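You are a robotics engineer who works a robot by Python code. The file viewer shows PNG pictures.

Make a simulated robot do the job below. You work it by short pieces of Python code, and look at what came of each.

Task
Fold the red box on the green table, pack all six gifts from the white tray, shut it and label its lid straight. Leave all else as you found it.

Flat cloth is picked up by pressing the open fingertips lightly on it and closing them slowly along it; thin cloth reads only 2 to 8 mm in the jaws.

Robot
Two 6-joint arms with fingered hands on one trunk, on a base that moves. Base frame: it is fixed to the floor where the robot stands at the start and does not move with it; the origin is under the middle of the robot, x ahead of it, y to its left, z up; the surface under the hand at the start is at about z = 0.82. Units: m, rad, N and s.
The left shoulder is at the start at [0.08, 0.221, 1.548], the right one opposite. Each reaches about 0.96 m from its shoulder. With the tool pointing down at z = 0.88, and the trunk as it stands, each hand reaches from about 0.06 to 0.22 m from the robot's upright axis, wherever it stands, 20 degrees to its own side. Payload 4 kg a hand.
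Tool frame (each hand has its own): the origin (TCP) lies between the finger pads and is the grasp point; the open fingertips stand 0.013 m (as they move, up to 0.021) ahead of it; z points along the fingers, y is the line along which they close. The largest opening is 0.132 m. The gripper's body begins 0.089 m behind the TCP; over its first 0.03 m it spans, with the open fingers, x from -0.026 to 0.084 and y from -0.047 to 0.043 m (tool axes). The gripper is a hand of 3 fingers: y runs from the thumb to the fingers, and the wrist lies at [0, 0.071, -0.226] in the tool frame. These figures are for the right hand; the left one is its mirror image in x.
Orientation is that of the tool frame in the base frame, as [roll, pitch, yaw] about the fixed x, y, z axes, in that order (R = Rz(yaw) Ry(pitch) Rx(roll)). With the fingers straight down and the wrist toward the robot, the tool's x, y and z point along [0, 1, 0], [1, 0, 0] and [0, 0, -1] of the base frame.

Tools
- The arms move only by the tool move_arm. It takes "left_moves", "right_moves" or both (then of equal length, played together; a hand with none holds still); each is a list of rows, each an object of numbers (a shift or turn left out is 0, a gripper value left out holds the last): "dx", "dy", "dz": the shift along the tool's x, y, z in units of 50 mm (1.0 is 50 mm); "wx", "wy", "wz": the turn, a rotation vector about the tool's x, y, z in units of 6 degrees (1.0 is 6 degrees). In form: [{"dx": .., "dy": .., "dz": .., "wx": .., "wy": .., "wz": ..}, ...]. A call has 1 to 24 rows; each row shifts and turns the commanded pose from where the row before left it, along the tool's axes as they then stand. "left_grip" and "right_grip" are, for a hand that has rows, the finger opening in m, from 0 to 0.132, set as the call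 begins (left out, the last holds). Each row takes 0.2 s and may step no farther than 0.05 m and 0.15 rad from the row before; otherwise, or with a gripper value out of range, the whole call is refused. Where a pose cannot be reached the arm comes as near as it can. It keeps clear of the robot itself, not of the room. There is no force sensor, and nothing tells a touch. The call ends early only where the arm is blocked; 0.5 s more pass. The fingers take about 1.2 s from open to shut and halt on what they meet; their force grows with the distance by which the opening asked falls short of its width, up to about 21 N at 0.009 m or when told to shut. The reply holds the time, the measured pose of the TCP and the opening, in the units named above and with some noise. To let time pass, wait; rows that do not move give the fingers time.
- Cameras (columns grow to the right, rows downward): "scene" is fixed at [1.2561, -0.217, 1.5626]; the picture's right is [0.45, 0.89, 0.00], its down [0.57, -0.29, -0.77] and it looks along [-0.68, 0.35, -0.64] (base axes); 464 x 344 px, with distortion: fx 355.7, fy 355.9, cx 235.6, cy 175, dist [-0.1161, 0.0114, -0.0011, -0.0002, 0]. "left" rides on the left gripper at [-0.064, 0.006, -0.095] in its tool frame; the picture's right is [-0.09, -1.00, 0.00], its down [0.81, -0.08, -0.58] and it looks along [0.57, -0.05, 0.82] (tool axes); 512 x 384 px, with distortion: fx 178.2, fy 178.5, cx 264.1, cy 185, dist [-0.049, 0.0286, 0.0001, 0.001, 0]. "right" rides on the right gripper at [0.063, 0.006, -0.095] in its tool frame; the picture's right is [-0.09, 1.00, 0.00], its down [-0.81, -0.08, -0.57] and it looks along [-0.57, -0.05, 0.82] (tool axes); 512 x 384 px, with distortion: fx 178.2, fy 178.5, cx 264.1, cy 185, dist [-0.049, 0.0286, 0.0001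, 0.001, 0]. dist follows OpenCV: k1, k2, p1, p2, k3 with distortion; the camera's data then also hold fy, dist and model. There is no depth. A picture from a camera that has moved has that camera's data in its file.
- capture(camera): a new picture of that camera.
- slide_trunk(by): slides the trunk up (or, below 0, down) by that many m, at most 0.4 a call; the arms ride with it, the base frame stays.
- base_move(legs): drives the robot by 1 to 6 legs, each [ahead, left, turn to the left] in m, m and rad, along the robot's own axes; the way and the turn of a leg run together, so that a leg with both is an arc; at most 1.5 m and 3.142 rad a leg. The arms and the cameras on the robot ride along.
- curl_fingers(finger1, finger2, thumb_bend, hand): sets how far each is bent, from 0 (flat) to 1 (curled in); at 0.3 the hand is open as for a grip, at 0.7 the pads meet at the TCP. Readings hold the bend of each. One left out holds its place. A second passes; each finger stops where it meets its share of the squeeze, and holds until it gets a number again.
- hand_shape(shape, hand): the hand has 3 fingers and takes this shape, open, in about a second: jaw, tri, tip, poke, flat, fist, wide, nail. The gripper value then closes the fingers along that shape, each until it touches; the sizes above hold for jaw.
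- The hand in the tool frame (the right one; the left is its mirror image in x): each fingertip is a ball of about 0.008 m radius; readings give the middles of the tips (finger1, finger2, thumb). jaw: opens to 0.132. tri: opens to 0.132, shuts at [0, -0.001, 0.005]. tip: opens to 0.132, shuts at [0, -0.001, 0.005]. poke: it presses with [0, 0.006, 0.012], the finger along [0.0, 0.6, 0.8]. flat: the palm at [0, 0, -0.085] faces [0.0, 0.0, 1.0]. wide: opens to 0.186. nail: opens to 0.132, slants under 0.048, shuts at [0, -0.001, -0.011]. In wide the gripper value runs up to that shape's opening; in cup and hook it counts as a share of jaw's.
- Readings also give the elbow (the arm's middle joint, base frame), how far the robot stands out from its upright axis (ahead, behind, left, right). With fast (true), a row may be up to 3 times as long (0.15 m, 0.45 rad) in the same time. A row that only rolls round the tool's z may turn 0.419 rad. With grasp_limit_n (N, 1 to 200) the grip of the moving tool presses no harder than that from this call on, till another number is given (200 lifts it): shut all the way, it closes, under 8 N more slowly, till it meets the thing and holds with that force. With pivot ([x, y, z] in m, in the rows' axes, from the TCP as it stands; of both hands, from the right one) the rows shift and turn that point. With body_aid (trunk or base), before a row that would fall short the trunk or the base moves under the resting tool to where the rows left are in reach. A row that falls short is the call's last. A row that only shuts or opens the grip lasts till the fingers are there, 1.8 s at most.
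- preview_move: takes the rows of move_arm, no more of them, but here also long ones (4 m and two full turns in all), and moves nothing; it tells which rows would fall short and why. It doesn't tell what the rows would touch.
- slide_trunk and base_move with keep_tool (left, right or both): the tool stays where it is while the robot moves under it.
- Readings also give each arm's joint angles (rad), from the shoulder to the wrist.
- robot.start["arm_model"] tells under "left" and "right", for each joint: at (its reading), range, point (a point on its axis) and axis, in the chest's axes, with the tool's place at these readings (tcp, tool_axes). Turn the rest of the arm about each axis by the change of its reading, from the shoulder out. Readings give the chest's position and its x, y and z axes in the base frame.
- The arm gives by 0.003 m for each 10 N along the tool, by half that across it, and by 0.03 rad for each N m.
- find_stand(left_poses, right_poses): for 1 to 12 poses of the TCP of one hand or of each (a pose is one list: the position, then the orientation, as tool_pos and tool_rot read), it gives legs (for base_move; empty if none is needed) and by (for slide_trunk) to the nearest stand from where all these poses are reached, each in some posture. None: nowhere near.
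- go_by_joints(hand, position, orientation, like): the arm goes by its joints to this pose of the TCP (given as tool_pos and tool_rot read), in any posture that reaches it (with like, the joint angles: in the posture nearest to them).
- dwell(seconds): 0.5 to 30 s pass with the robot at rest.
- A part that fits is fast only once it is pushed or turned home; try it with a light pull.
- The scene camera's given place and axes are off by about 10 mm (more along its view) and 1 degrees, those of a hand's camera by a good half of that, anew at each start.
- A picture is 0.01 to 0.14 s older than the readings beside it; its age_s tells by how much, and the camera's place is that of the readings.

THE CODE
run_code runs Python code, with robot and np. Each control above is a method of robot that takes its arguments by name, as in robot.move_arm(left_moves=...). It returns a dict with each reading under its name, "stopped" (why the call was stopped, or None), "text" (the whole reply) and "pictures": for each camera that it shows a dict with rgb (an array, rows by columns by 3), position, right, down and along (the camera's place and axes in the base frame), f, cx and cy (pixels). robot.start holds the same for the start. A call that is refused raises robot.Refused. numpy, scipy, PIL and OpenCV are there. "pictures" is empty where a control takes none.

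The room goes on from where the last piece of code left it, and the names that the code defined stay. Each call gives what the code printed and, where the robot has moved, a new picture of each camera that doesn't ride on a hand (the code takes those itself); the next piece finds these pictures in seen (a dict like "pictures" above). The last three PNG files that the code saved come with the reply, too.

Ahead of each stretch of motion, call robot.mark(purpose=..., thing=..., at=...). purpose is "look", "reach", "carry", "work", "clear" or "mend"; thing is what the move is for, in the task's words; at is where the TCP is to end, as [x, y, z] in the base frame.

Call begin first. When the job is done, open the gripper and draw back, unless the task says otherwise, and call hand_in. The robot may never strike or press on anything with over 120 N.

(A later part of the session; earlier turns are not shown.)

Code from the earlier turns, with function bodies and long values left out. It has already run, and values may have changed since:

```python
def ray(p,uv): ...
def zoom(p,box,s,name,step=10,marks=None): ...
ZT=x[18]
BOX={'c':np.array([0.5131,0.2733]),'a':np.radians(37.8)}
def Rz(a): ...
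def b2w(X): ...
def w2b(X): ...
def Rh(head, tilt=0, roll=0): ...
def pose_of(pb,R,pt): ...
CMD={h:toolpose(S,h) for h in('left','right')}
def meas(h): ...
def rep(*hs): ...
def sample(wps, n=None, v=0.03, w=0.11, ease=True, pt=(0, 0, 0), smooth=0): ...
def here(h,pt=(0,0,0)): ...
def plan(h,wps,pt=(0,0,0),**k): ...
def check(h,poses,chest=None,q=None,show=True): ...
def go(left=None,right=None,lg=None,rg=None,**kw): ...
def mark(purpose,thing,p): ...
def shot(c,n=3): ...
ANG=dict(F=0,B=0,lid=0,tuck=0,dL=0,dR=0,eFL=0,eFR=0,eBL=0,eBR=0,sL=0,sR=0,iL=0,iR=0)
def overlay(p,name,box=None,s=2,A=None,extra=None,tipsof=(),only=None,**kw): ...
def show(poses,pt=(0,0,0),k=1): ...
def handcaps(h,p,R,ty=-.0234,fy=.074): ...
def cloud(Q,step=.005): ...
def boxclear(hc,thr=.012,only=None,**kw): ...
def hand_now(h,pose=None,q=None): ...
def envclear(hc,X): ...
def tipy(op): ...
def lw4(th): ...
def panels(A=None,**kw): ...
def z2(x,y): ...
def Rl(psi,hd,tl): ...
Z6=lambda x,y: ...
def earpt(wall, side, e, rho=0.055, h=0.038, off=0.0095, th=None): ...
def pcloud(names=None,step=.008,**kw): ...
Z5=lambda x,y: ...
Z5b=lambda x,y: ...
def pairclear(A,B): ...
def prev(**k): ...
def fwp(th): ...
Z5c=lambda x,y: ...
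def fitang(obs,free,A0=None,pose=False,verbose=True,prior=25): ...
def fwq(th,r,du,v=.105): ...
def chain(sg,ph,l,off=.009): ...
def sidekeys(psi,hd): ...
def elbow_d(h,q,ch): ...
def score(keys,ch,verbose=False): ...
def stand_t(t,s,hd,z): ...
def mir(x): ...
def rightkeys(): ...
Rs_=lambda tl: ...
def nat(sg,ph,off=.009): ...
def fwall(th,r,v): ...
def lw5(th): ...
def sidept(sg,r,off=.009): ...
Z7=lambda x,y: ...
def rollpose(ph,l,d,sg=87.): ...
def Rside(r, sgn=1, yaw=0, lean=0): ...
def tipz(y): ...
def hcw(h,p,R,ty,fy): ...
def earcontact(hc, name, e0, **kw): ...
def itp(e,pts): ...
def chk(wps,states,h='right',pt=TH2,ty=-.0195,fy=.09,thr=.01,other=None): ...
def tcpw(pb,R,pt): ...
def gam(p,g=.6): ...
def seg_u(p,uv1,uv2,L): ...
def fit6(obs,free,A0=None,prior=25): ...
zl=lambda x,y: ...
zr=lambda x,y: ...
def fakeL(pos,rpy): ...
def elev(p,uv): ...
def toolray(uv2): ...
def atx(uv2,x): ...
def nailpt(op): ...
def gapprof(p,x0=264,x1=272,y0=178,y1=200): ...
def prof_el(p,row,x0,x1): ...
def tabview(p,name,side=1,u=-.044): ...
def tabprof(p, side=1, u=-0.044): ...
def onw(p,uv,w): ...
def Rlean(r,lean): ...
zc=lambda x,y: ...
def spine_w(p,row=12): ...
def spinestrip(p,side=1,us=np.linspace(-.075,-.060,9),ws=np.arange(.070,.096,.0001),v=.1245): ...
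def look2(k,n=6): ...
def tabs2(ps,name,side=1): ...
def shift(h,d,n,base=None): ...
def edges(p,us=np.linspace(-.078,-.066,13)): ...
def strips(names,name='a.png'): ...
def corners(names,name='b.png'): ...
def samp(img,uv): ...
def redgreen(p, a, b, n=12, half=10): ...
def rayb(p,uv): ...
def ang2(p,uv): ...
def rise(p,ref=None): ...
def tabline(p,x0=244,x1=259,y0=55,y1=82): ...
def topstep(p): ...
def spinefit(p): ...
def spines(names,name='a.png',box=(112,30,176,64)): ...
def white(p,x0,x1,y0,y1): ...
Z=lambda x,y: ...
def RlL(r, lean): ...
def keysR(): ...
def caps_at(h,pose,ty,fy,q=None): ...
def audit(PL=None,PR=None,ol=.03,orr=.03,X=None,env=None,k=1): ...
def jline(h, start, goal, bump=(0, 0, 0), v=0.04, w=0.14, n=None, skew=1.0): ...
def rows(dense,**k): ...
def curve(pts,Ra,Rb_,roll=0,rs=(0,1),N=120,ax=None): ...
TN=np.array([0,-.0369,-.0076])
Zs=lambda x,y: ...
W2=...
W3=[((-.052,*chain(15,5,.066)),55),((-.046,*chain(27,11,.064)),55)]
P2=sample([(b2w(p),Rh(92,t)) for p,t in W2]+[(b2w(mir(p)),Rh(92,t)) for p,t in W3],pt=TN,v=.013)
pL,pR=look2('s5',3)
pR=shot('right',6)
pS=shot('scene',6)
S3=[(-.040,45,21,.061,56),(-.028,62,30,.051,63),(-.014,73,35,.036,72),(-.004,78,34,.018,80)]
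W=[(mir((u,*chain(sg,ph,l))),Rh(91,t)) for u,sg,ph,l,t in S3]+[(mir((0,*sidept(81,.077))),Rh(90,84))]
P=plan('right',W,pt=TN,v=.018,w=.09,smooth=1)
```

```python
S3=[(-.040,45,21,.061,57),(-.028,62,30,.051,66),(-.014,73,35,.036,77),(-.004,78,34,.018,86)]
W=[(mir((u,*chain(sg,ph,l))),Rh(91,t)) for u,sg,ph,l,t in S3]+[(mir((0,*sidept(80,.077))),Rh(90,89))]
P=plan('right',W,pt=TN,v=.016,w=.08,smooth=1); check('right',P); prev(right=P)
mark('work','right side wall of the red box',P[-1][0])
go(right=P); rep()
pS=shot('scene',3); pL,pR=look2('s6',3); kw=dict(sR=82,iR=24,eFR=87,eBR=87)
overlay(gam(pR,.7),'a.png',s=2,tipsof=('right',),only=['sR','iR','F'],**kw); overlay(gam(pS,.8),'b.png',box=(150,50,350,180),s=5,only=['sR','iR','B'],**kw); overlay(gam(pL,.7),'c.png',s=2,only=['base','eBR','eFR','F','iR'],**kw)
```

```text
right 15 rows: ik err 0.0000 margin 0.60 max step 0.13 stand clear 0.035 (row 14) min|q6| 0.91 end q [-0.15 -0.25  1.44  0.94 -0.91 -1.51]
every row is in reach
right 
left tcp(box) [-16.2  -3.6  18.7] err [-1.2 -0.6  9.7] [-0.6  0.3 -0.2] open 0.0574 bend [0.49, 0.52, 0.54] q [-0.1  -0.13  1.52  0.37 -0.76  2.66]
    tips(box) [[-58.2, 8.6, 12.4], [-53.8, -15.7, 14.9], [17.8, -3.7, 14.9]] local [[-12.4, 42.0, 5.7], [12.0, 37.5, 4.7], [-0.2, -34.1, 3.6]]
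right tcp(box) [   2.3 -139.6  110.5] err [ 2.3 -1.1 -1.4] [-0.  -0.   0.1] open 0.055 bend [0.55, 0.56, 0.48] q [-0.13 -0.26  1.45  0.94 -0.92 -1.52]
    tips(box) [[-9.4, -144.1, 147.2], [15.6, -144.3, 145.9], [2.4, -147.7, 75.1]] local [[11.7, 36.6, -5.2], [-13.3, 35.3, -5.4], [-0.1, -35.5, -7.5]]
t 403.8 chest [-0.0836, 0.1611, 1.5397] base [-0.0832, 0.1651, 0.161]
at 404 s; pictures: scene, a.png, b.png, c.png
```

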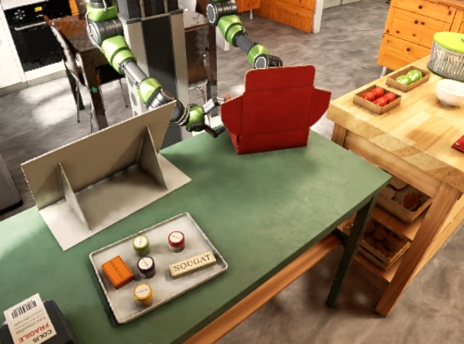

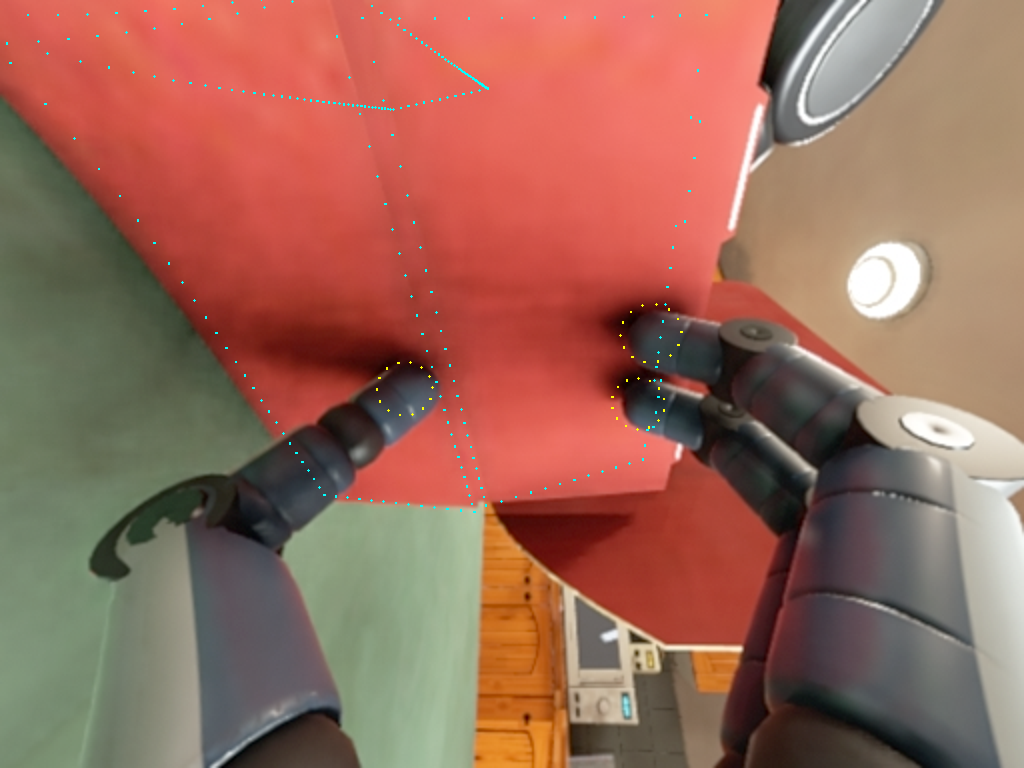

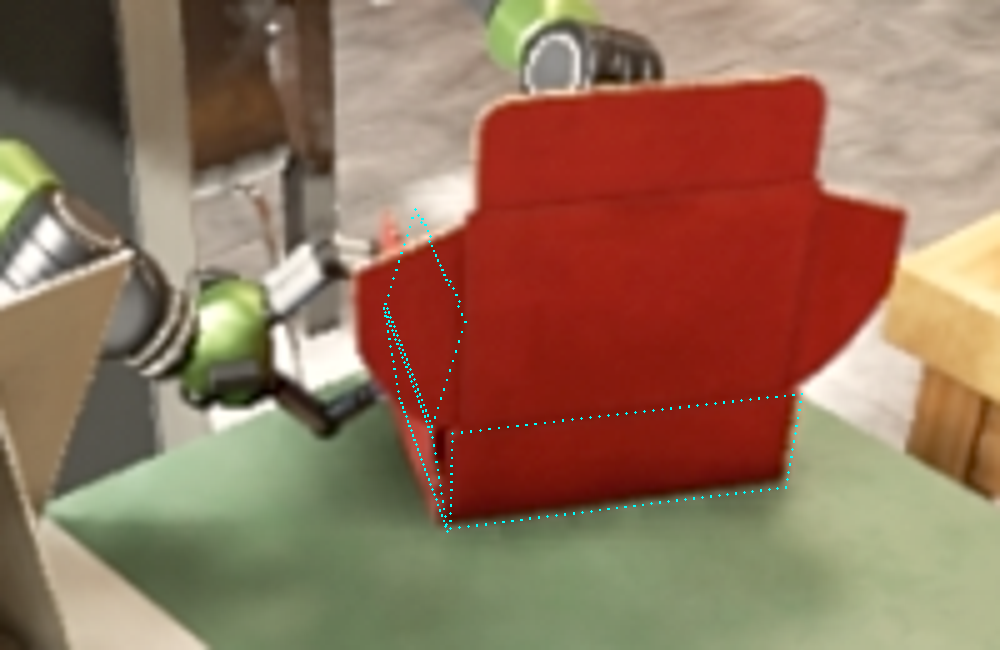

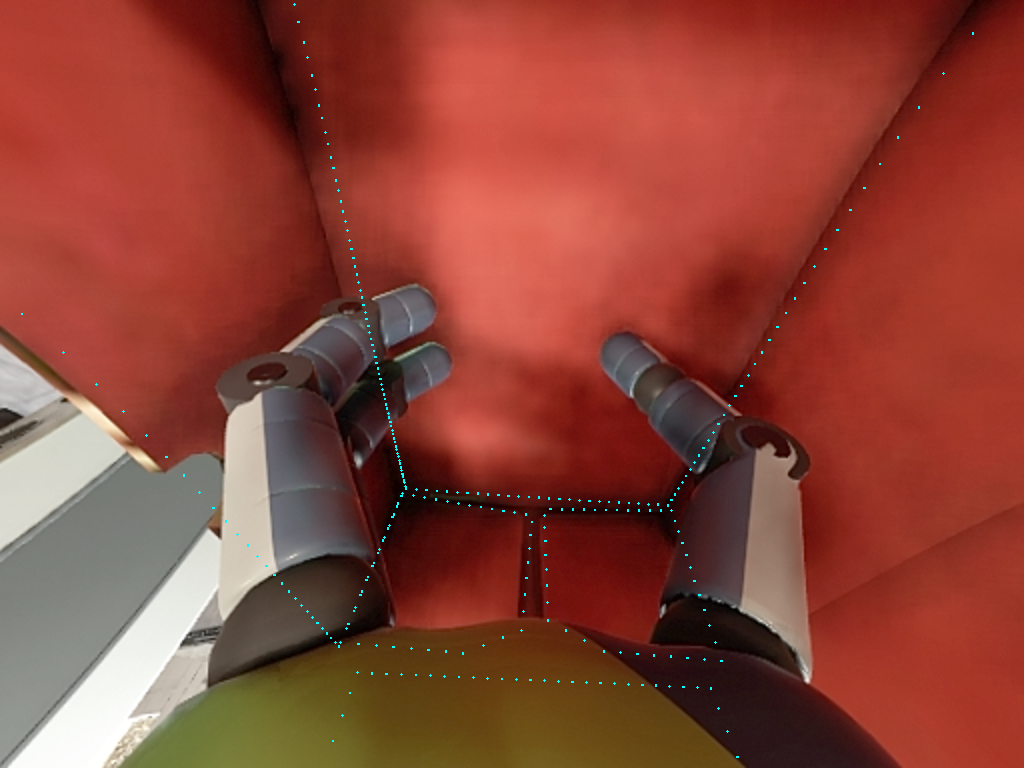

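```python
def rollwp(ph,l,sg=86.,d=.0724):
    T,tl=rollpose(ph,l,d,sg); return mir((0,*T)),Rh(90,tl+1.7)
RP3=[(22,.058,83),(36,.055,85),(50,.052,86),(64,.050,86),(78,.048,86),(92,.046,86),(104,.045,86),(114,.045,86)]
W=[rollwp(ph,l,sg) for ph,l,sg in RP3]
for (ph,l,sg),(pb,R) in zip(RP3,W):
    p,_=pose_of(pb,R,TN); hc=handcaps('right',p,R,-.0369,.0355); Lh=hand_now('left'); X=b2w(cloud(panels(sR=sg,iR=ph)['iR']))
    print(ph,np.round(pb*1000),round(rollpose(ph,l,.0724,sg)[1]+1.7),'fingers',np.round(w2b(p+R@[0,.0355,-.0055])*1000),[x for x in boxclear(hc,.008,sR=sg,iR=ph) if x[0][-1] not in '2b'],'left vs flap',envclear(Lh,X))
P=plan('right',W,pt=TN,v=.012,w=.085,smooth=1); check('right',P); audit(None,P,.06,.055,k=4)
```

```text
22 [   0. -143.   74.] 80 fingers [   0. -128.  145.] [] left vs flap (0.069, 'pack')
36 [   0. -140.   72.] 67 fingers [  -0. -110.  138.] [] left vs flap (0.044, 'pack')
50 [   0. -138.   70.] 57 fingers [  0. -97. 129.] [] left vs flap (0.025, 'pack')
64 [   0. -138.   66.] 48 fingers [  0. -88. 119.] [] left vs flap (0.018, 'pack')
78 [   0. -138.   60.] 43 fingers [ -0. -83. 108.] [] left vs flap (0.026, 'pack')
92 [   0. -137.   51.] 40 fingers [ -0. -80.  96.] [] left vs flap (0.022, 'f0a')
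104 [   0. -136.   41.] 40 fingers [  0. -80.  86.] [] left vs flap (0.024, 'f0a')
114 [   0. -136.   31.] 41 fingers [  0. -80.  77.] [] left vs flap (0.028, 'f0a')
right 14 rows: ik err 0.0000 margin 0.51 max step 0.13 stand clear 0.035 (row 0) min|q6| 0.91 end q [-0.54 -0.03  1.47  0.01 -1.43 -0.61]
0 L  R (0.002, 'th2') pair (0.074, 'pack', 'f0b') stand 0.042 tbl 0.045 isl 0.165
4 L  R (-0.003, 'th2') pair (0.047, 'pack', 'f0b') stand 0.058 tbl 0.055 isl 0.165
8 L  R (-0.004, 'th2') pair (0.031, 'pack', 'f0b') stand 0.091 tbl 0.051 isl 0.165
12 L  R (-0.004, 'th2') pair (0.029, 'pack', 'f0a') stand 0.112 tbl 0.02 isl 0.165
13 L  R (-0.005, 'th2') pair (0.031, 'pack', 'f0a') stand 0.11 tbl 0.014 isl 0.165
at 404 s; pictures: none, as the robot has not moved
```

```python
mark('work','right inner wall of the red box',P[-1][0])
go(right=P); rep()
pS=shot('scene',3); pL,pR=look2('s7',3); kw=dict(sR=87,iR=114,eFR=89,eBR=89)
overlay(gam(pR,.7),'a.png',s=2,tipsof=('right',),only=['sR','iR','F'],**kw); overlay(gam(pS,.8),'b.png',box=(150,50,350,180),s=5,only=['sR','iR','B'],**kw); overlay(gam(pL,.7),'c.png',s=2,only=['base','eBR','eFR','F','iR'],**kw)
```

```text
left tcp(box) [-16.2  -3.6  18.7] err [-1.2 -0.6  9.7] [-0.4  0.1 -0.2] open 0.0574 bend [0.49, 0.52, 0.54] q [-0.1  -0.13  1.52  0.37 -0.76  2.66]
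    tips(box) [[-58.2, 8.6, 12.4], [-53.8, -15.7, 14.8], [18.3, -3.9, 14.7]] local [[-12.4, 42.0, 5.7], [12.0, 37.5, 4.7], [0.0, -34.6, 3.9]]
right tcp(box) [   2.3 -104.7   53.3] err [ 2.3 -1.8  3.5] [-0.5 -0.1 -0.4] open 0.0547 bend [0.55, 0.55, 0.48] q [-0.54 -0.04  1.5   0.01 -1.45 -0.61]
    tips(box) [[-9.3, -80.4, 81.2], [14.4, -81.6, 82.4], [2.0, -137.6, 35.1]] local [[11.7, 36.6, -5.2], [-12.0, 36.6, -6.8], [0.0, -36.8, -7.8]]
t 407.1 chest [-0.0839, 0.1607, 1.5398] base [-0.0832, 0.1651, 0.161]
at 407 s; pictures: scene, a.png, b.png, c.png
```

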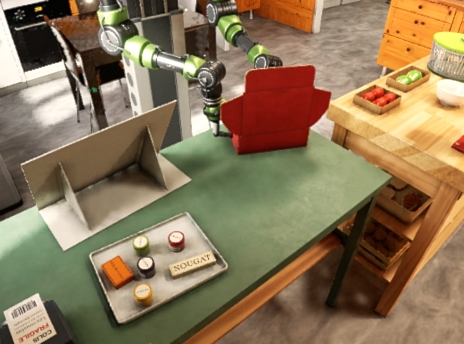

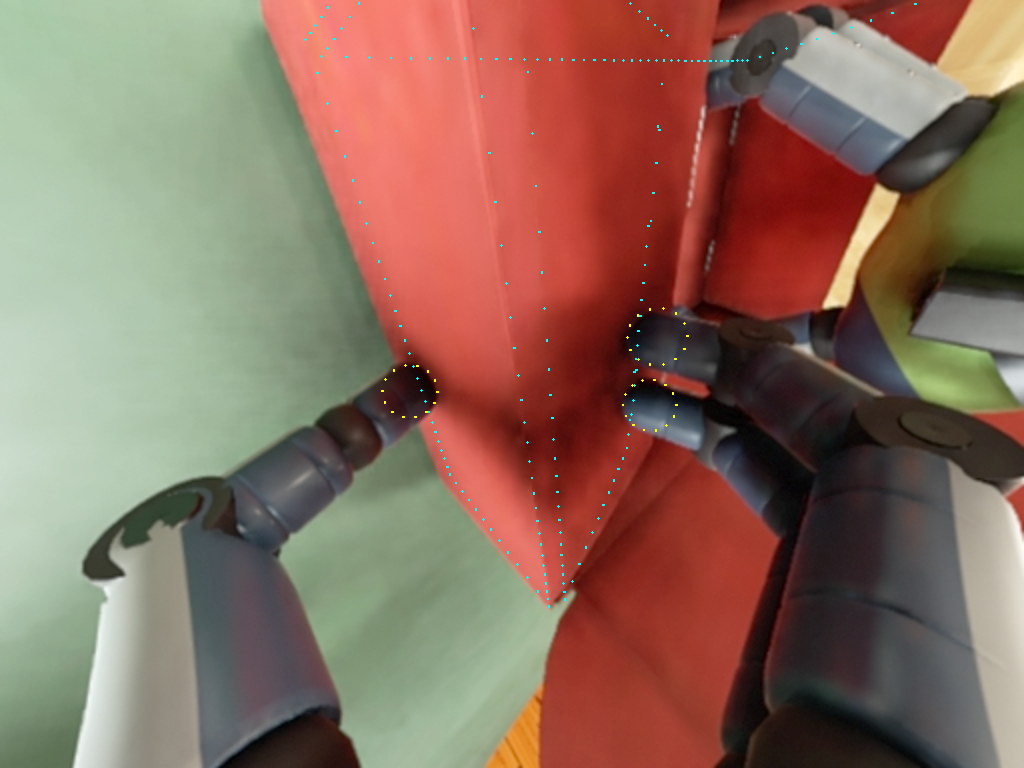

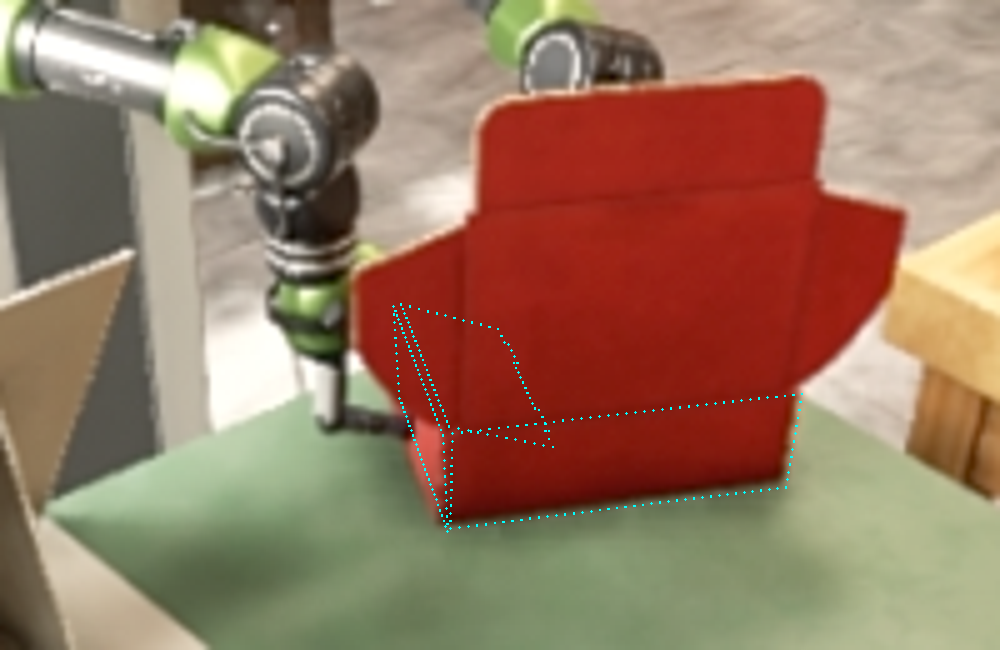

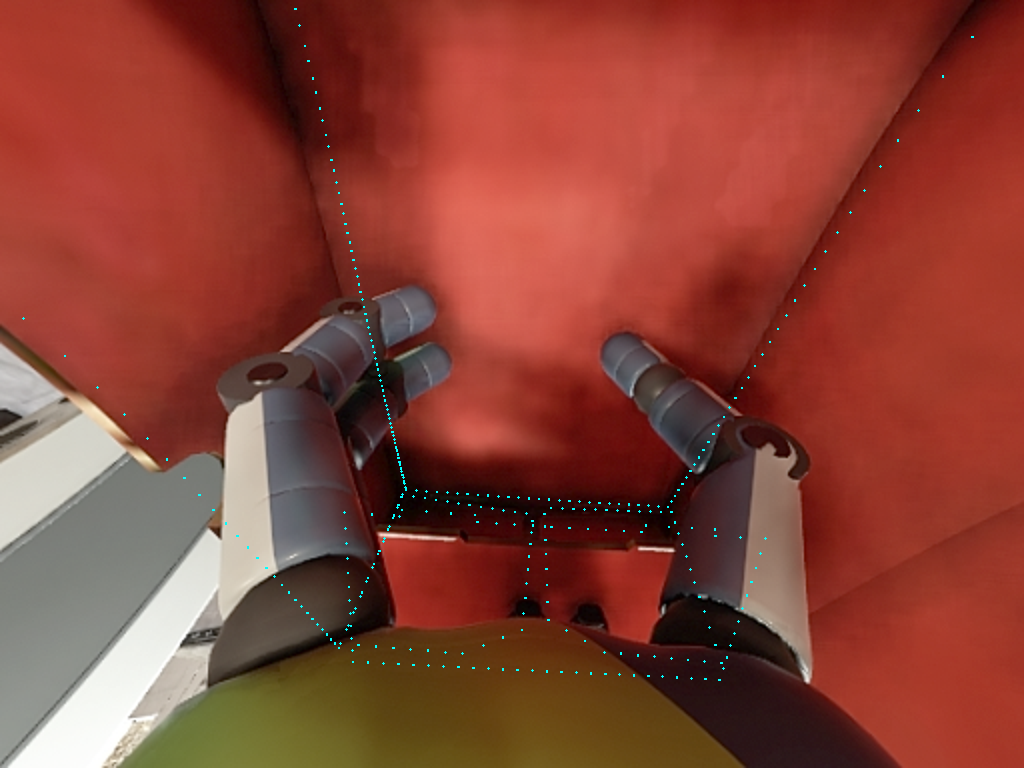

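```python
pL,pR=look2('s7',6)
zoom(gam(pR,.7),(120,0,380,320),3,'a.png',step=20); zoom(gam(pL,.6),(180,230,350,320),6,'b.png',step=10)
print(np.round(w2b(pR['position'])*1000,1),np.round((pR['position']-CMD['right'][0])@CMD['right'][1]*1000,1))
```

```text
[ -61.9 -160.7  127. ] [ 61.9   7.7 -96.1]
at 407 s; pictures: a.png, b.png
```

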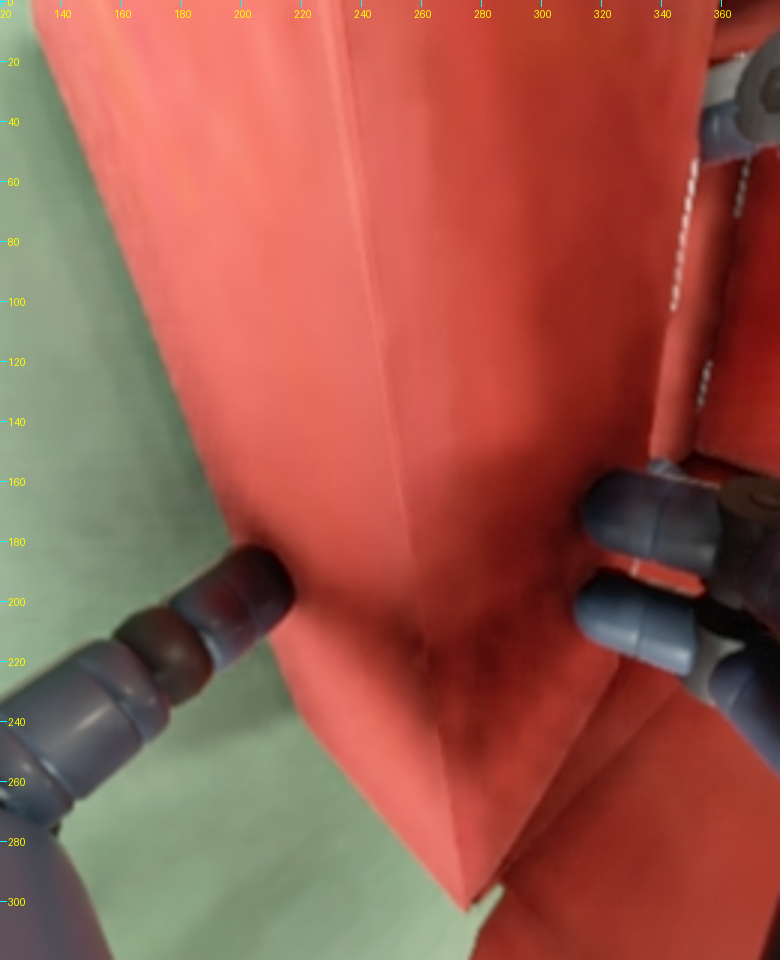

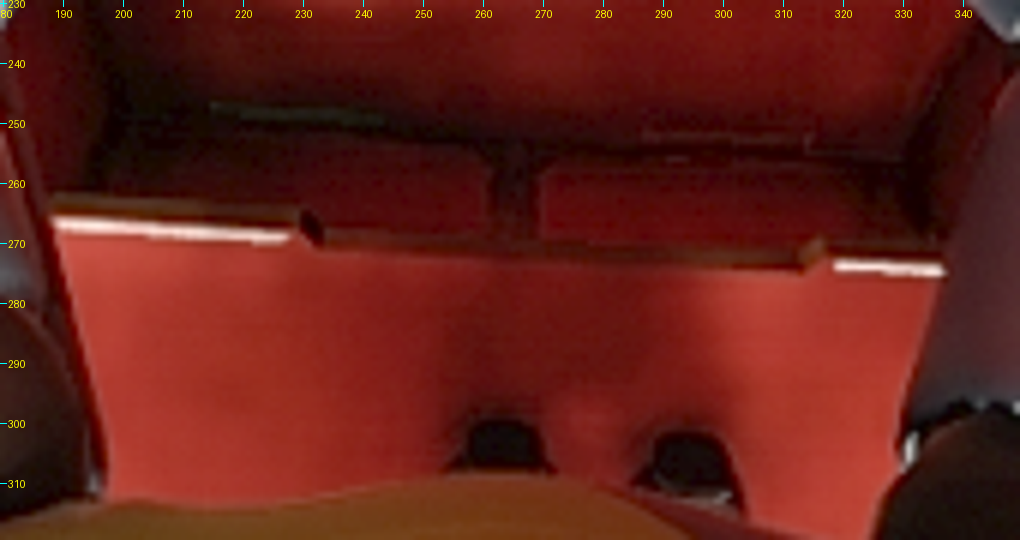

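```python
Q=panels(sR=87,iR=107)
print(np.round(Q['iR']*1000).tolist(),np.round(Q['sR']*1000).tolist())
pS=shot('scene',6); zoom(gam(pS,.8),(220,110,320,170),10,'a.png',step=5)
obs=[(pR,None,(.084,-.1255,.0005),(219.5,238)),(pR,'sR',2,(274.5,303)),(pR,'iR',3,(352,50)),(pR,'iR',4,(344.5,104)),(pR,None,(.058,.116,.004),(353,136)),(pR,None,(.030,.116,.004),(356,120)),(pR,None,(-.030,.116,.004),(365.5,72)),
 (pL,'iR',4,(228,266)),(pL,'iR',7,(317.5,271)),(pL,None,(0,-.121,.009),(265,254)),(pL,None,(-.0615,-.1205,.003),(214,248.5)),(pL,None,(-.0265,-.1205,.003),(244,250)),(pL,None,(.0615,-.1205,.003),(314,254))]
BOX1=dict(BOX); A=fitang(obs,['sR','iR'],dict(ANG,sR=87,iR=107),pose=True); rep('right')
overlay(gam(pR,.7),'b.png',s=2,tipsof=('right',),only=['sR','iR'],A=A)
```

```text
[[-80.0, -124.0, 85.0], [-78.0, -49.0, 66.0], [-58.0, -49.0, 66.0], [-57.0, -46.0, 65.0], [-31.0, -46.0, 65.0], [-30.0, -49.0, 66.0], [30.0, -49.0, 66.0], [31.0, -46.0, 65.0], [57.0, -46.0, 65.0], [58.0, -49.0, 66.0], [78.0, -49.0, 66.0], [80.0, -124.0, 85.0]] [[-84.0, -124.0, 1.0], [-84.0, -129.0, 81.0], [84.0, -129.0, 81.0], [84.0, -124.0, 1.0]]
{'sR': (90.3, 0.8), 'iR': (103.7, 1.0)} pose [-6.6 -6.3  1.1] 
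 res [0.6 1.5 0.5 1.5 1.8 0.4 1.  1.2 0.5 0.7 1.4 0.8 1.1] cam [-0.1  0.2  2.7 -0.  -0.2 -1.7]
box t,s,rel [0.4231 0.2865] -26.73
right tcp(box) [  7.  -98.6  53.3] err [ 2.2 -1.8  3.5] [-0.5 -0.  -0.4] open 0.0547 bend [0.55, 0.55, 0.48] q [-0.54 -0.04  1.5   0.01 -1.45 -0.61]
    tips(box) [[-4.1, -74.0, 81.2], [19.6, -75.7, 82.4], [6.1, -131.5, 35.1]] local [[11.7, 36.6, -5.2], [-12.0, 36.6, -6.8], [0.0, -36.8, -7.8]]
t 407.1 chest [-0.0839, 0.1607, 1.5398] base [-0.0832, 0.1651, 0.161]
at 407 s; pictures: a.png, b.png
```

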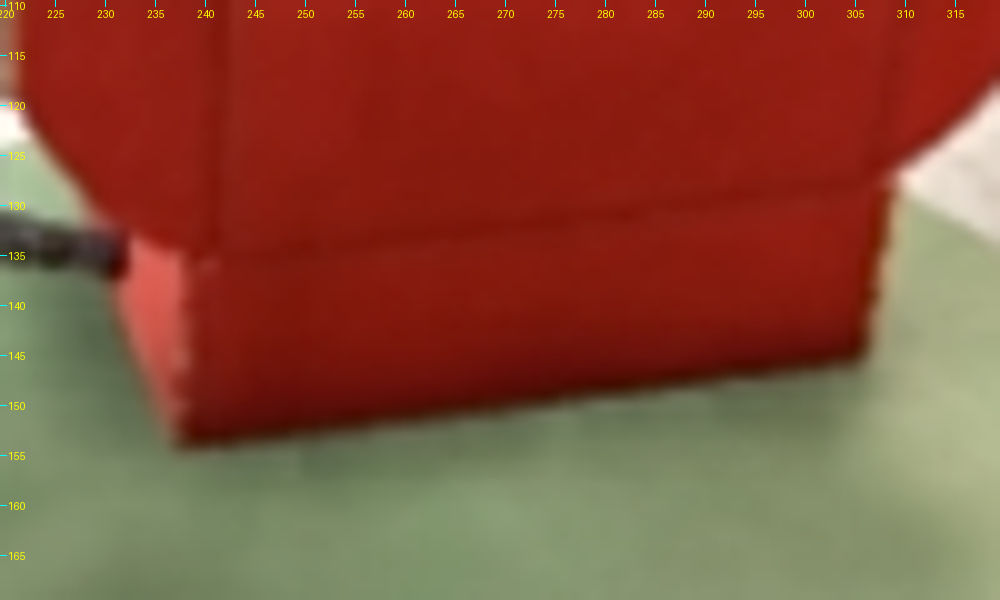

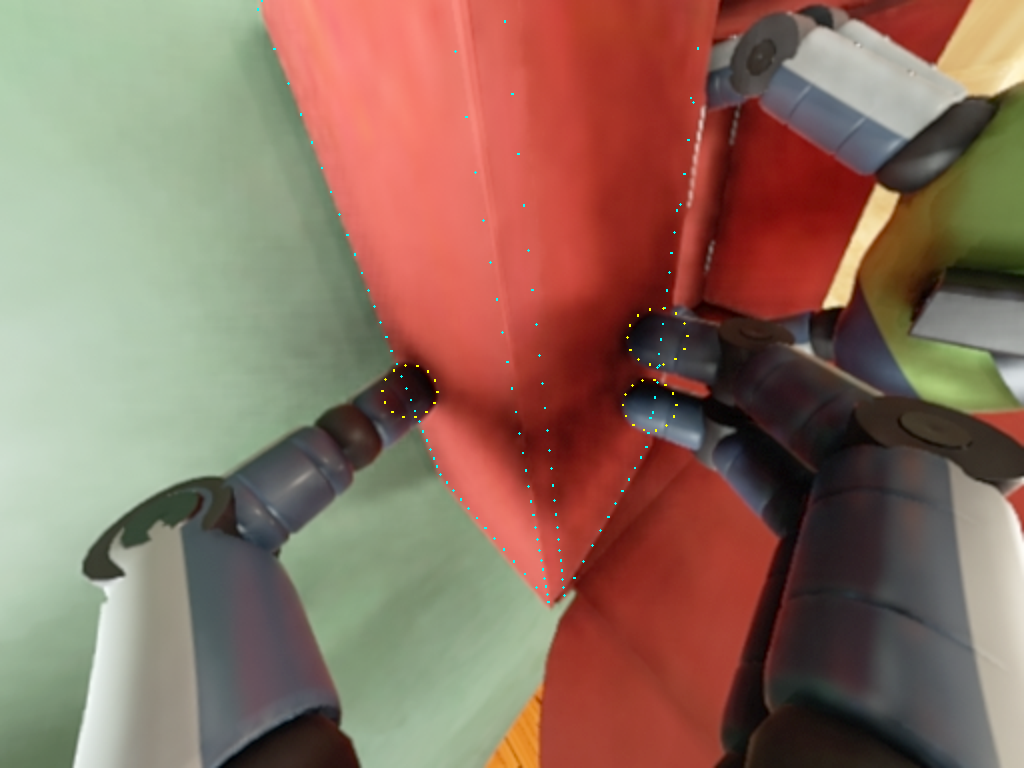

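```python
BOX['c']=b2w([0,.0038,0])[:2]
def tn(op): return np.array([0,-(op/2+.009),np.interp(op,[.034,.045,.055],[-.0125,-.011,-.0076])])
t0=w2b(here('right',TN)[0]); print(t0)
def pinchpose(op,w,tl,v=-.1335,u=.003): return pose_of((u,v,w),Rh(90,tl),tn(op))
def toward(h,goal,n): 
    out=sample([CMD[h],goal],n=n,ease=False); return out
mark('work','right inner wall of the red box',pinchpose(.0125,.019,30)[0])
PA=plan('right',[((.003,-.1335,.0215),Rh(90,36))],pt=TN,n=3); check('right',PA)
for op,w,tl in((.055,.0215,36),(.040,.020,33),(.026,.0195,31),(.0125,.019,30)):
    p,R=pinchpose(op,w,tl); hc=handcaps('right',p,R,-tipy(op),tipy(op)); print(op,np.round(w2b(p)*1000,1),'table',round(min(min(a[2],b[2])-r for a,b,r in hc.values())-ZT,4),[x for x in boxclear(hc,.008,only=['sR'],sR=90,iR=180)])
go(right=PA)
go(right=toward('right',pinchpose(.040,.020,33),2),rg=.040,grasp_limit_n=12); rep()
pL,pR=look2('s8',3); kw=dict(sR=90,iR=143,eFR=89,eBR=89)
overlay(gam(pR,.7),'a.png',s=2,tipsof=('right',),only=['sR','iR'],**kw); overlay(gam(pL,.6),'b.png',box=(170,210,360,320),s=5,only=['iR'],**kw)
```

```text
[ 0.0041 -0.1332  0.0311]
right 3 rows: ik err 0.0000 margin 0.52 max step 0.05 stand clear 0.101 (row 0) min|q6| 1.45 end q [-0.57  0.03  1.4  -0.04 -1.49 -0.59]
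0.055 [  3.  -99.5  36.8] table 0.0031 [('th2', 'sR', -6)]
0.04 [   3.  -102.8   26. ] table -0.0022 [('th2', 'sR', -7)]
0.026 [   3.  -108.2   20.1] table -0.0037 [('th2', 'sR', -7), ('f0a', 'sR', 8), ('f1a', 'sR', 8)]
0.0125 [   3.  -114.    15.8] table -0.0044 [('th2', 'sR', -7), ('f0a', 'sR', 0), ('f1a', 'sR', 0)]
left tcp(box) [-9.6 -0.9 18.7] err [-1.3 -0.5  9.7] [-0.7  0.2 -0.3] open 0.0574 bend [0.5, 0.52, 0.54] q [-0.1  -0.13  1.52  0.37 -0.76  2.66]
    tips(box) [[-51.3, 12.2, 12.3], [-47.4, -12.2, 14.9], [25.0, -2.0, 14.7]] local [[-12.4, 42.0, 5.7], [12.0, 37.5, 4.7], [0.0, -34.6, 3.9]]
right tcp(box) [   4.8 -104.1   27.6] err [ 1.8 -1.3  1.6] [-0.1  0.  -0.3] open 0.053 bend [0.58, 0.57, 0.48] q [-0.58  0.04  1.37 -0.07 -1.52 -0.58]
    tips(box) [[-7.8, -80.6, 51.5], [17.4, -79.9, 51.2], [3.9, -136.7, 17.2]] local [[12.7, 32.7, -7.3], [-12.5, 33.2, -6.6], [0.7, -33.0, -8.9]]
t 409.4 chest [-0.0838, 0.1611, 1.5397] base [-0.0832, 0.1651, 0.161]
at 409 s; pictures: scene, a.png, b.png
```

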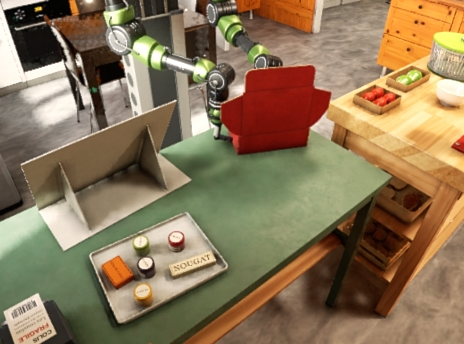

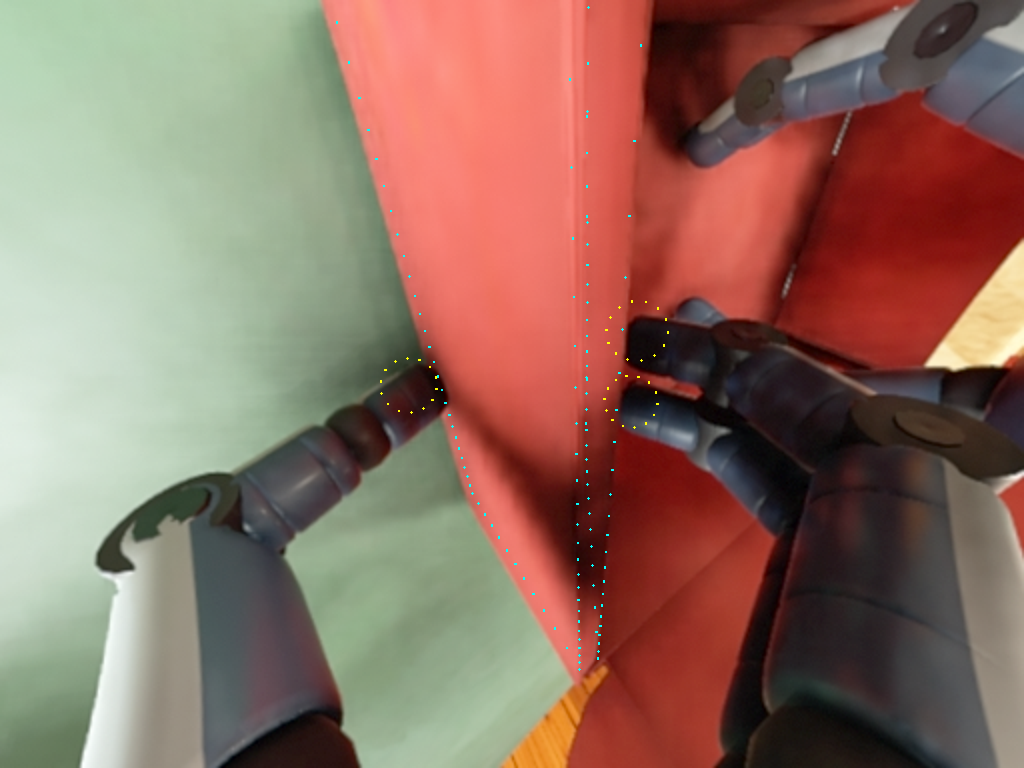

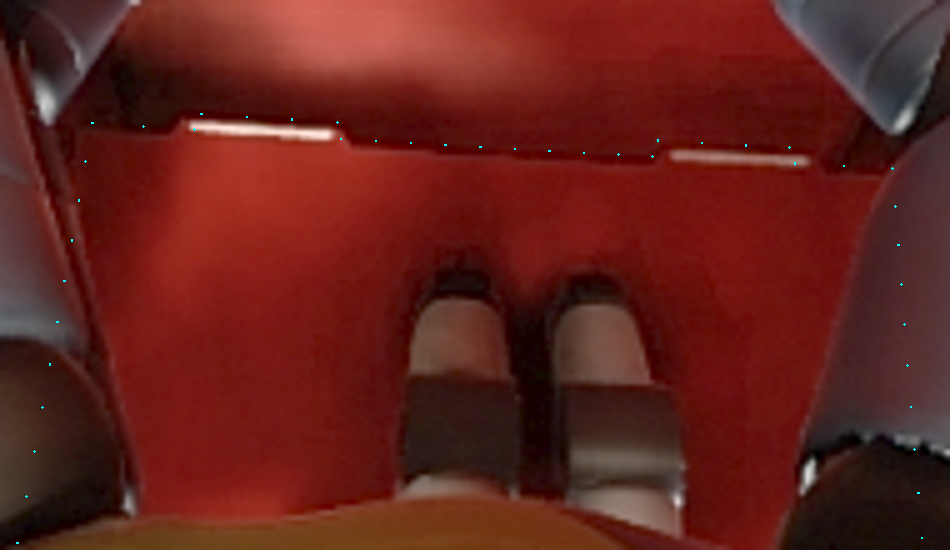

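```python
go(right=toward('right',pinchpose(.028,.0215,31.5),3),rg=.026,grasp_limit_n=200); rep()
pL,pR=look2('s9',3); kw=dict(sR=90,iR=160,eFR=89,eBR=89)
overlay(gam(pR,.7),'a.png',s=2,tipsof=('right',),only=['sR','iR'],**kw); overlay(gam(pL,.6),'b.png',box=(170,210,360,320),s=5,only=['iR'],**kw)
```

```text
left tcp(box) [-9.4 -0.8 18.7] err [-1.1 -0.5  9.7] [-0.7  0.1 -0.3] open 0.0574 bend [0.49, 0.52, 0.54] q [-0.1  -0.13  1.52  0.37 -0.76  2.66]
    tips(box) [[-51.1, 12.2, 12.3], [-47.1, -12.2, 14.8], [25.2, -1.9, 14.8]] local [[-12.4, 42.0, 5.7], [12.0, 37.5, 4.7], [0.0, -34.6, 3.9]]
right tcp(box) [   4.6 -107.1   21.5] err [ 1.6  0.3 -1.4] [-0.2  0.1 -0.3] open 0.0376 bend [0.63, 0.62, 0.48] q [-0.58  0.04  1.35 -0.08 -1.52 -0.57]
    tips(box) [[-7.4, -89.3, 45.0], [16.0, -90.0, 45.0], [4.4, -136.6, 18.1]] local [[12.2, 27.3, -10.9], [-11.2, 26.8, -11.2], [0.1, -27.0, -12.4]]
t 410.7 chest [-0.0822, 0.1634, 1.5403] base [-0.0832, 0.1651, 0.161]
at 411 s; pictures: scene, a.png, b.png
```

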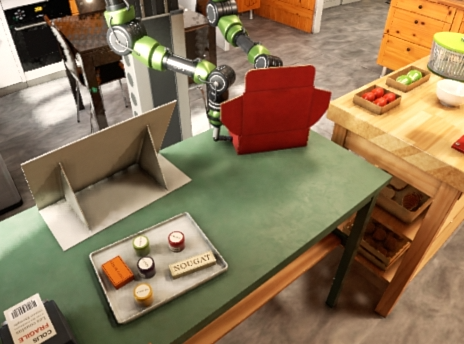

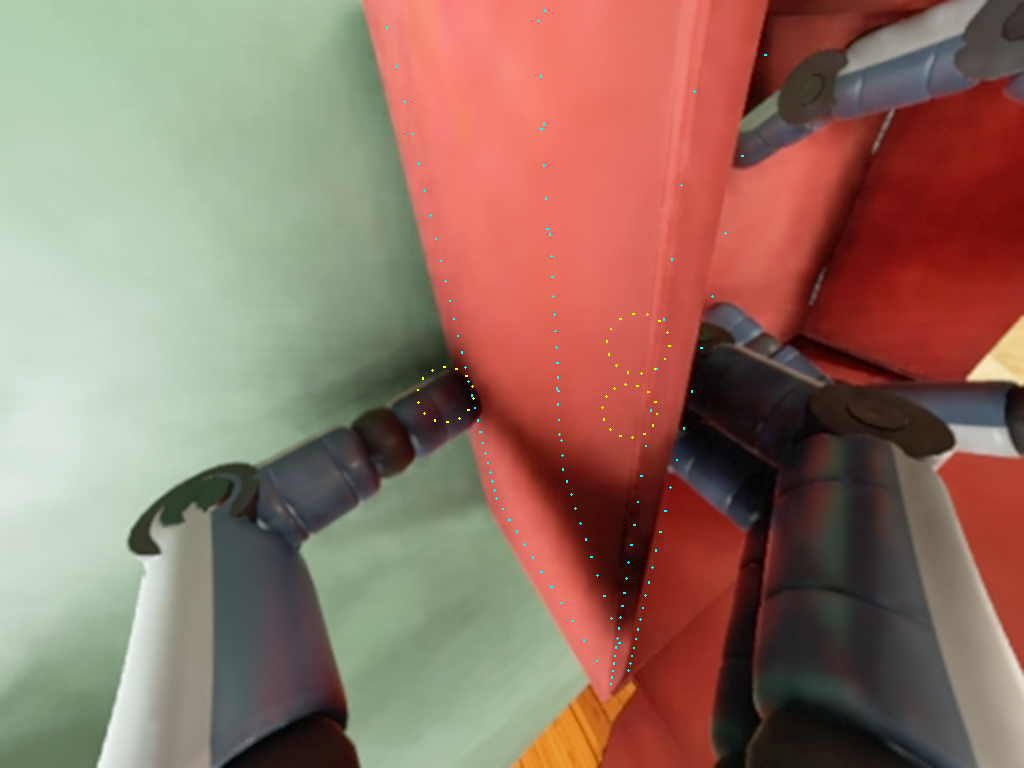

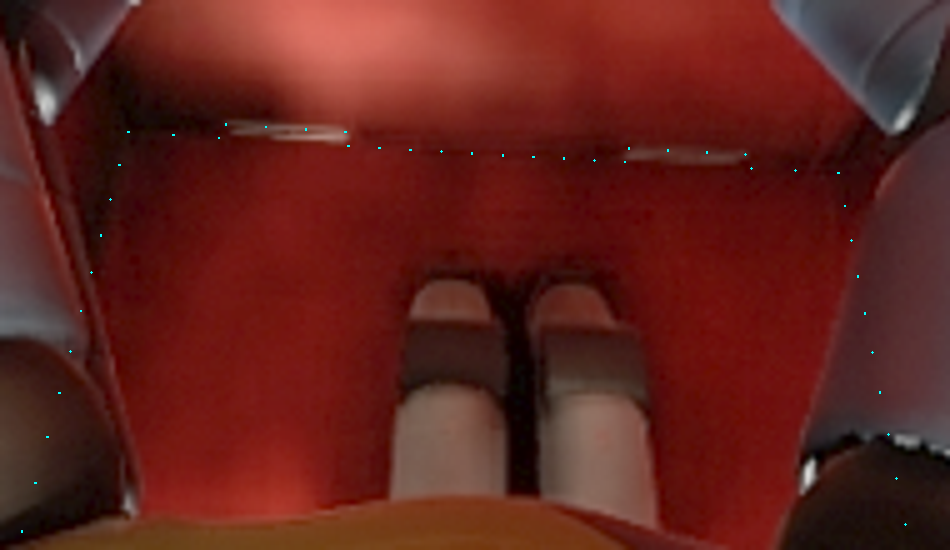

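```python
BOX['c']=b2w([0,-.003,0])[:2]
goal=pinchpose(.0125,.0205,30,v=-.1342); print(np.round(w2b(goal[0])*1000,1),np.round(w2b(CMD['right'][0])*1000,1))
go(right=toward('right',goal,4)+[goal],rg=.0115); rep()
pL,pR=look2('t0',4); kw=dict(sR=90,iR=180,eFR=89,eBR=89)
overlay(gam(pR,.7),'a.png',s=2,tipsof=('right',),only=['sR','iR'],**kw); overlay(gam(pL,.5),'b.png',box=(190,225,340,315),s=7,only=[],**kw)
```

```text
[   3.  -114.7   17.3] [   3.  -104.4   22.9]
left tcp(box) [-9.3  2.3 18.7] err [-1.  -0.4  9.7] [-0.7  0.1 -0.2] open 0.0576 bend [0.49, 0.52, 0.54] q [-0.1  -0.13  1.52  0.37 -0.76  2.66]
    tips(box) [[-51.0, 15.3, 12.3], [-47.1, -9.1, 14.8], [25.3, 1.3, 14.8]] local [[-12.4, 42.0, 5.7], [12.0, 37.5, 4.7], [0.0, -34.6, 3.9]]
right tcp(box) [   4.7 -109.7   21.1] err [1.7 5.  3.8] [ 0.3  0.2 -0.3] open 0.0228 bend [0.69, 0.69, 0.48] q [-0.58  0.04  1.35 -0.09 -1.54 -0.57]
    tips(box) [[-7.0, -99.4, 40.5], [16.1, -98.1, 39.7], [4.8, -132.8, 22.7]] local [[11.8, 18.6, -11.6], [-11.3, 19.5, -10.2], [-0.2, -19.1, -13.0]]
t 412.5 chest [-0.0823, 0.1637, 1.5406] base [-0.0832, 0.1652, 0.161]
at 413 s; pictures: scene, a.png, b.png
```

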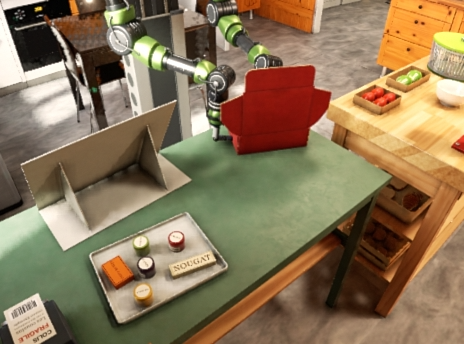

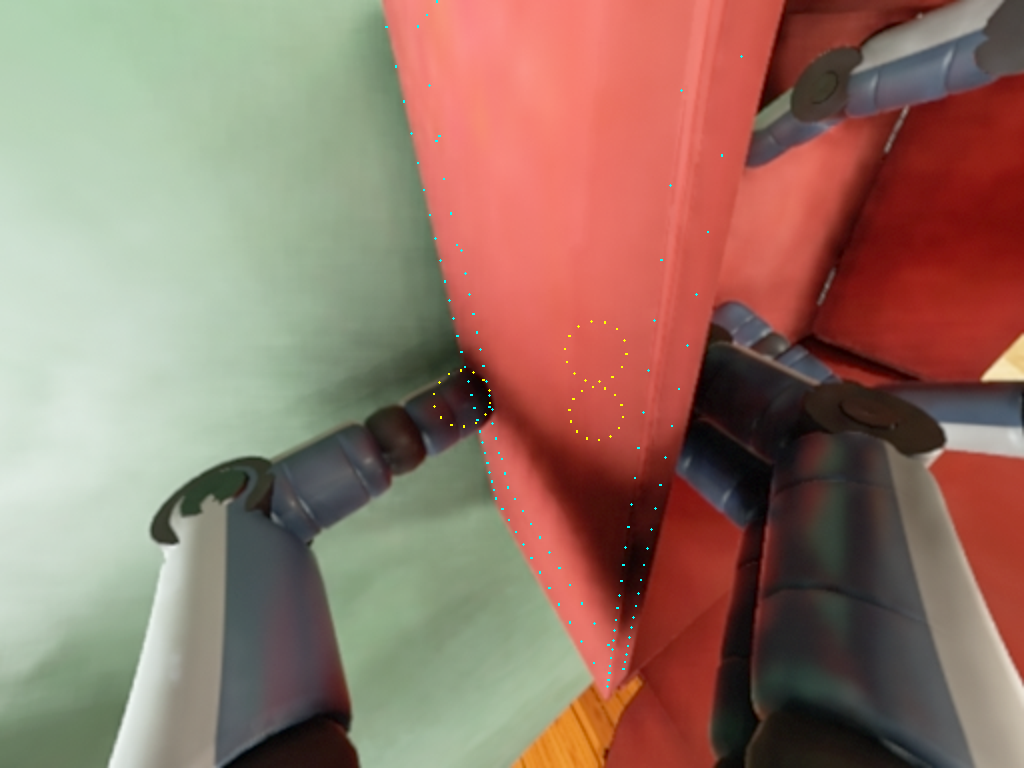

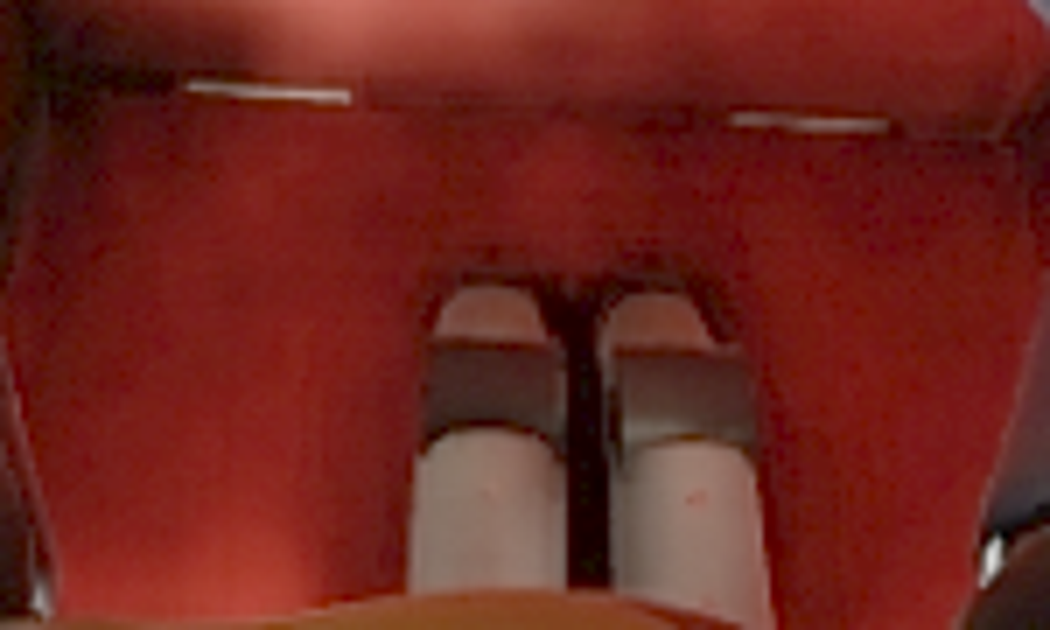

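```python
def jointpt(p,uv,x,pose):
    P_,R=pose; c,d=ray(p,[uv]); cl=(c-P_)@R; dl=d[0]@R; return cl+dl*(x-cl[0])/dl[0]
def toolof(p,ref=(.0622,.0077,-.0950)):
    return None
M=meas('right')
for nm,uv in(('PIP',(436.5,206.5)),('thumbPIP',(106,247))):
    X=jointpt(pR,uv,.0225 if nm=='PIP' else .011,M); print(nm,np.round(X*1000,1),np.round(w2b(M[0]+M[1]@X)*1000,1))
print('MCP',np.round(w2b(M[0]+M[1]@[0,.029,-.085])*1000,1))
# spine silhouette and outer crease rays at two places
for uv in[(368,100),(359,150),(342,60),(336,100)]:
    c,d=ray(pR,[uv]); cb=w2b(c); db=Rz(BOX['a']).T@d[0]; print(uv,'cam',np.round(cb*1000,1),'w at v=-126,-118:',[np.round((cb+db*(v-cb[1])/db[1])*1000,1).tolist() for v in(-.126,-.118)])
f=pR['rgb'].astype(float); f=np.clip((f-f[60:140,320:360].mean((0,1)))*2.5+128,0,255).astype(np.uint8)
zoom(dict(pR,rgb=f),(310,20,400,130),9,'a.png',step=5)
zoom(gam(pR,.45),(320,140,480,280),6,'b.png',step=10)
```

```text
PIP [ 22.5  55.  -51.3] [-17.5 -87.9  93.2]
thumbPIP [ 11.  -58.7 -51.6] [  -6.7 -186.4   36.1]
MCP [   4.9 -127.5  109.1]
(368, 100) cam [ -58.  -150.4  103.5] w at v=-126,-118: [[-52.6, -126.0, 88.0], [-50.9, -118.0, 82.8]]
(359, 150) cam [ -58.  -150.4  103.5] w at v=-126,-118: [[-45.6, -126.0, 88.3], [-41.5, -118.0, 83.2]]
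(342, 60) cam [ -58.  -150.4  103.5] w at v=-126,-118: [[-57.3, -126.0, 82.8], [-57.1, -118.0, 76.0]]
(336, 100) cam [ -58.  -150.4  103.5] w at v=-126,-118: [[-52.1, -126.0, 82.6], [-50.2, -118.0, 75.8]]
at 413 s; pictures: a.png, b.png
```

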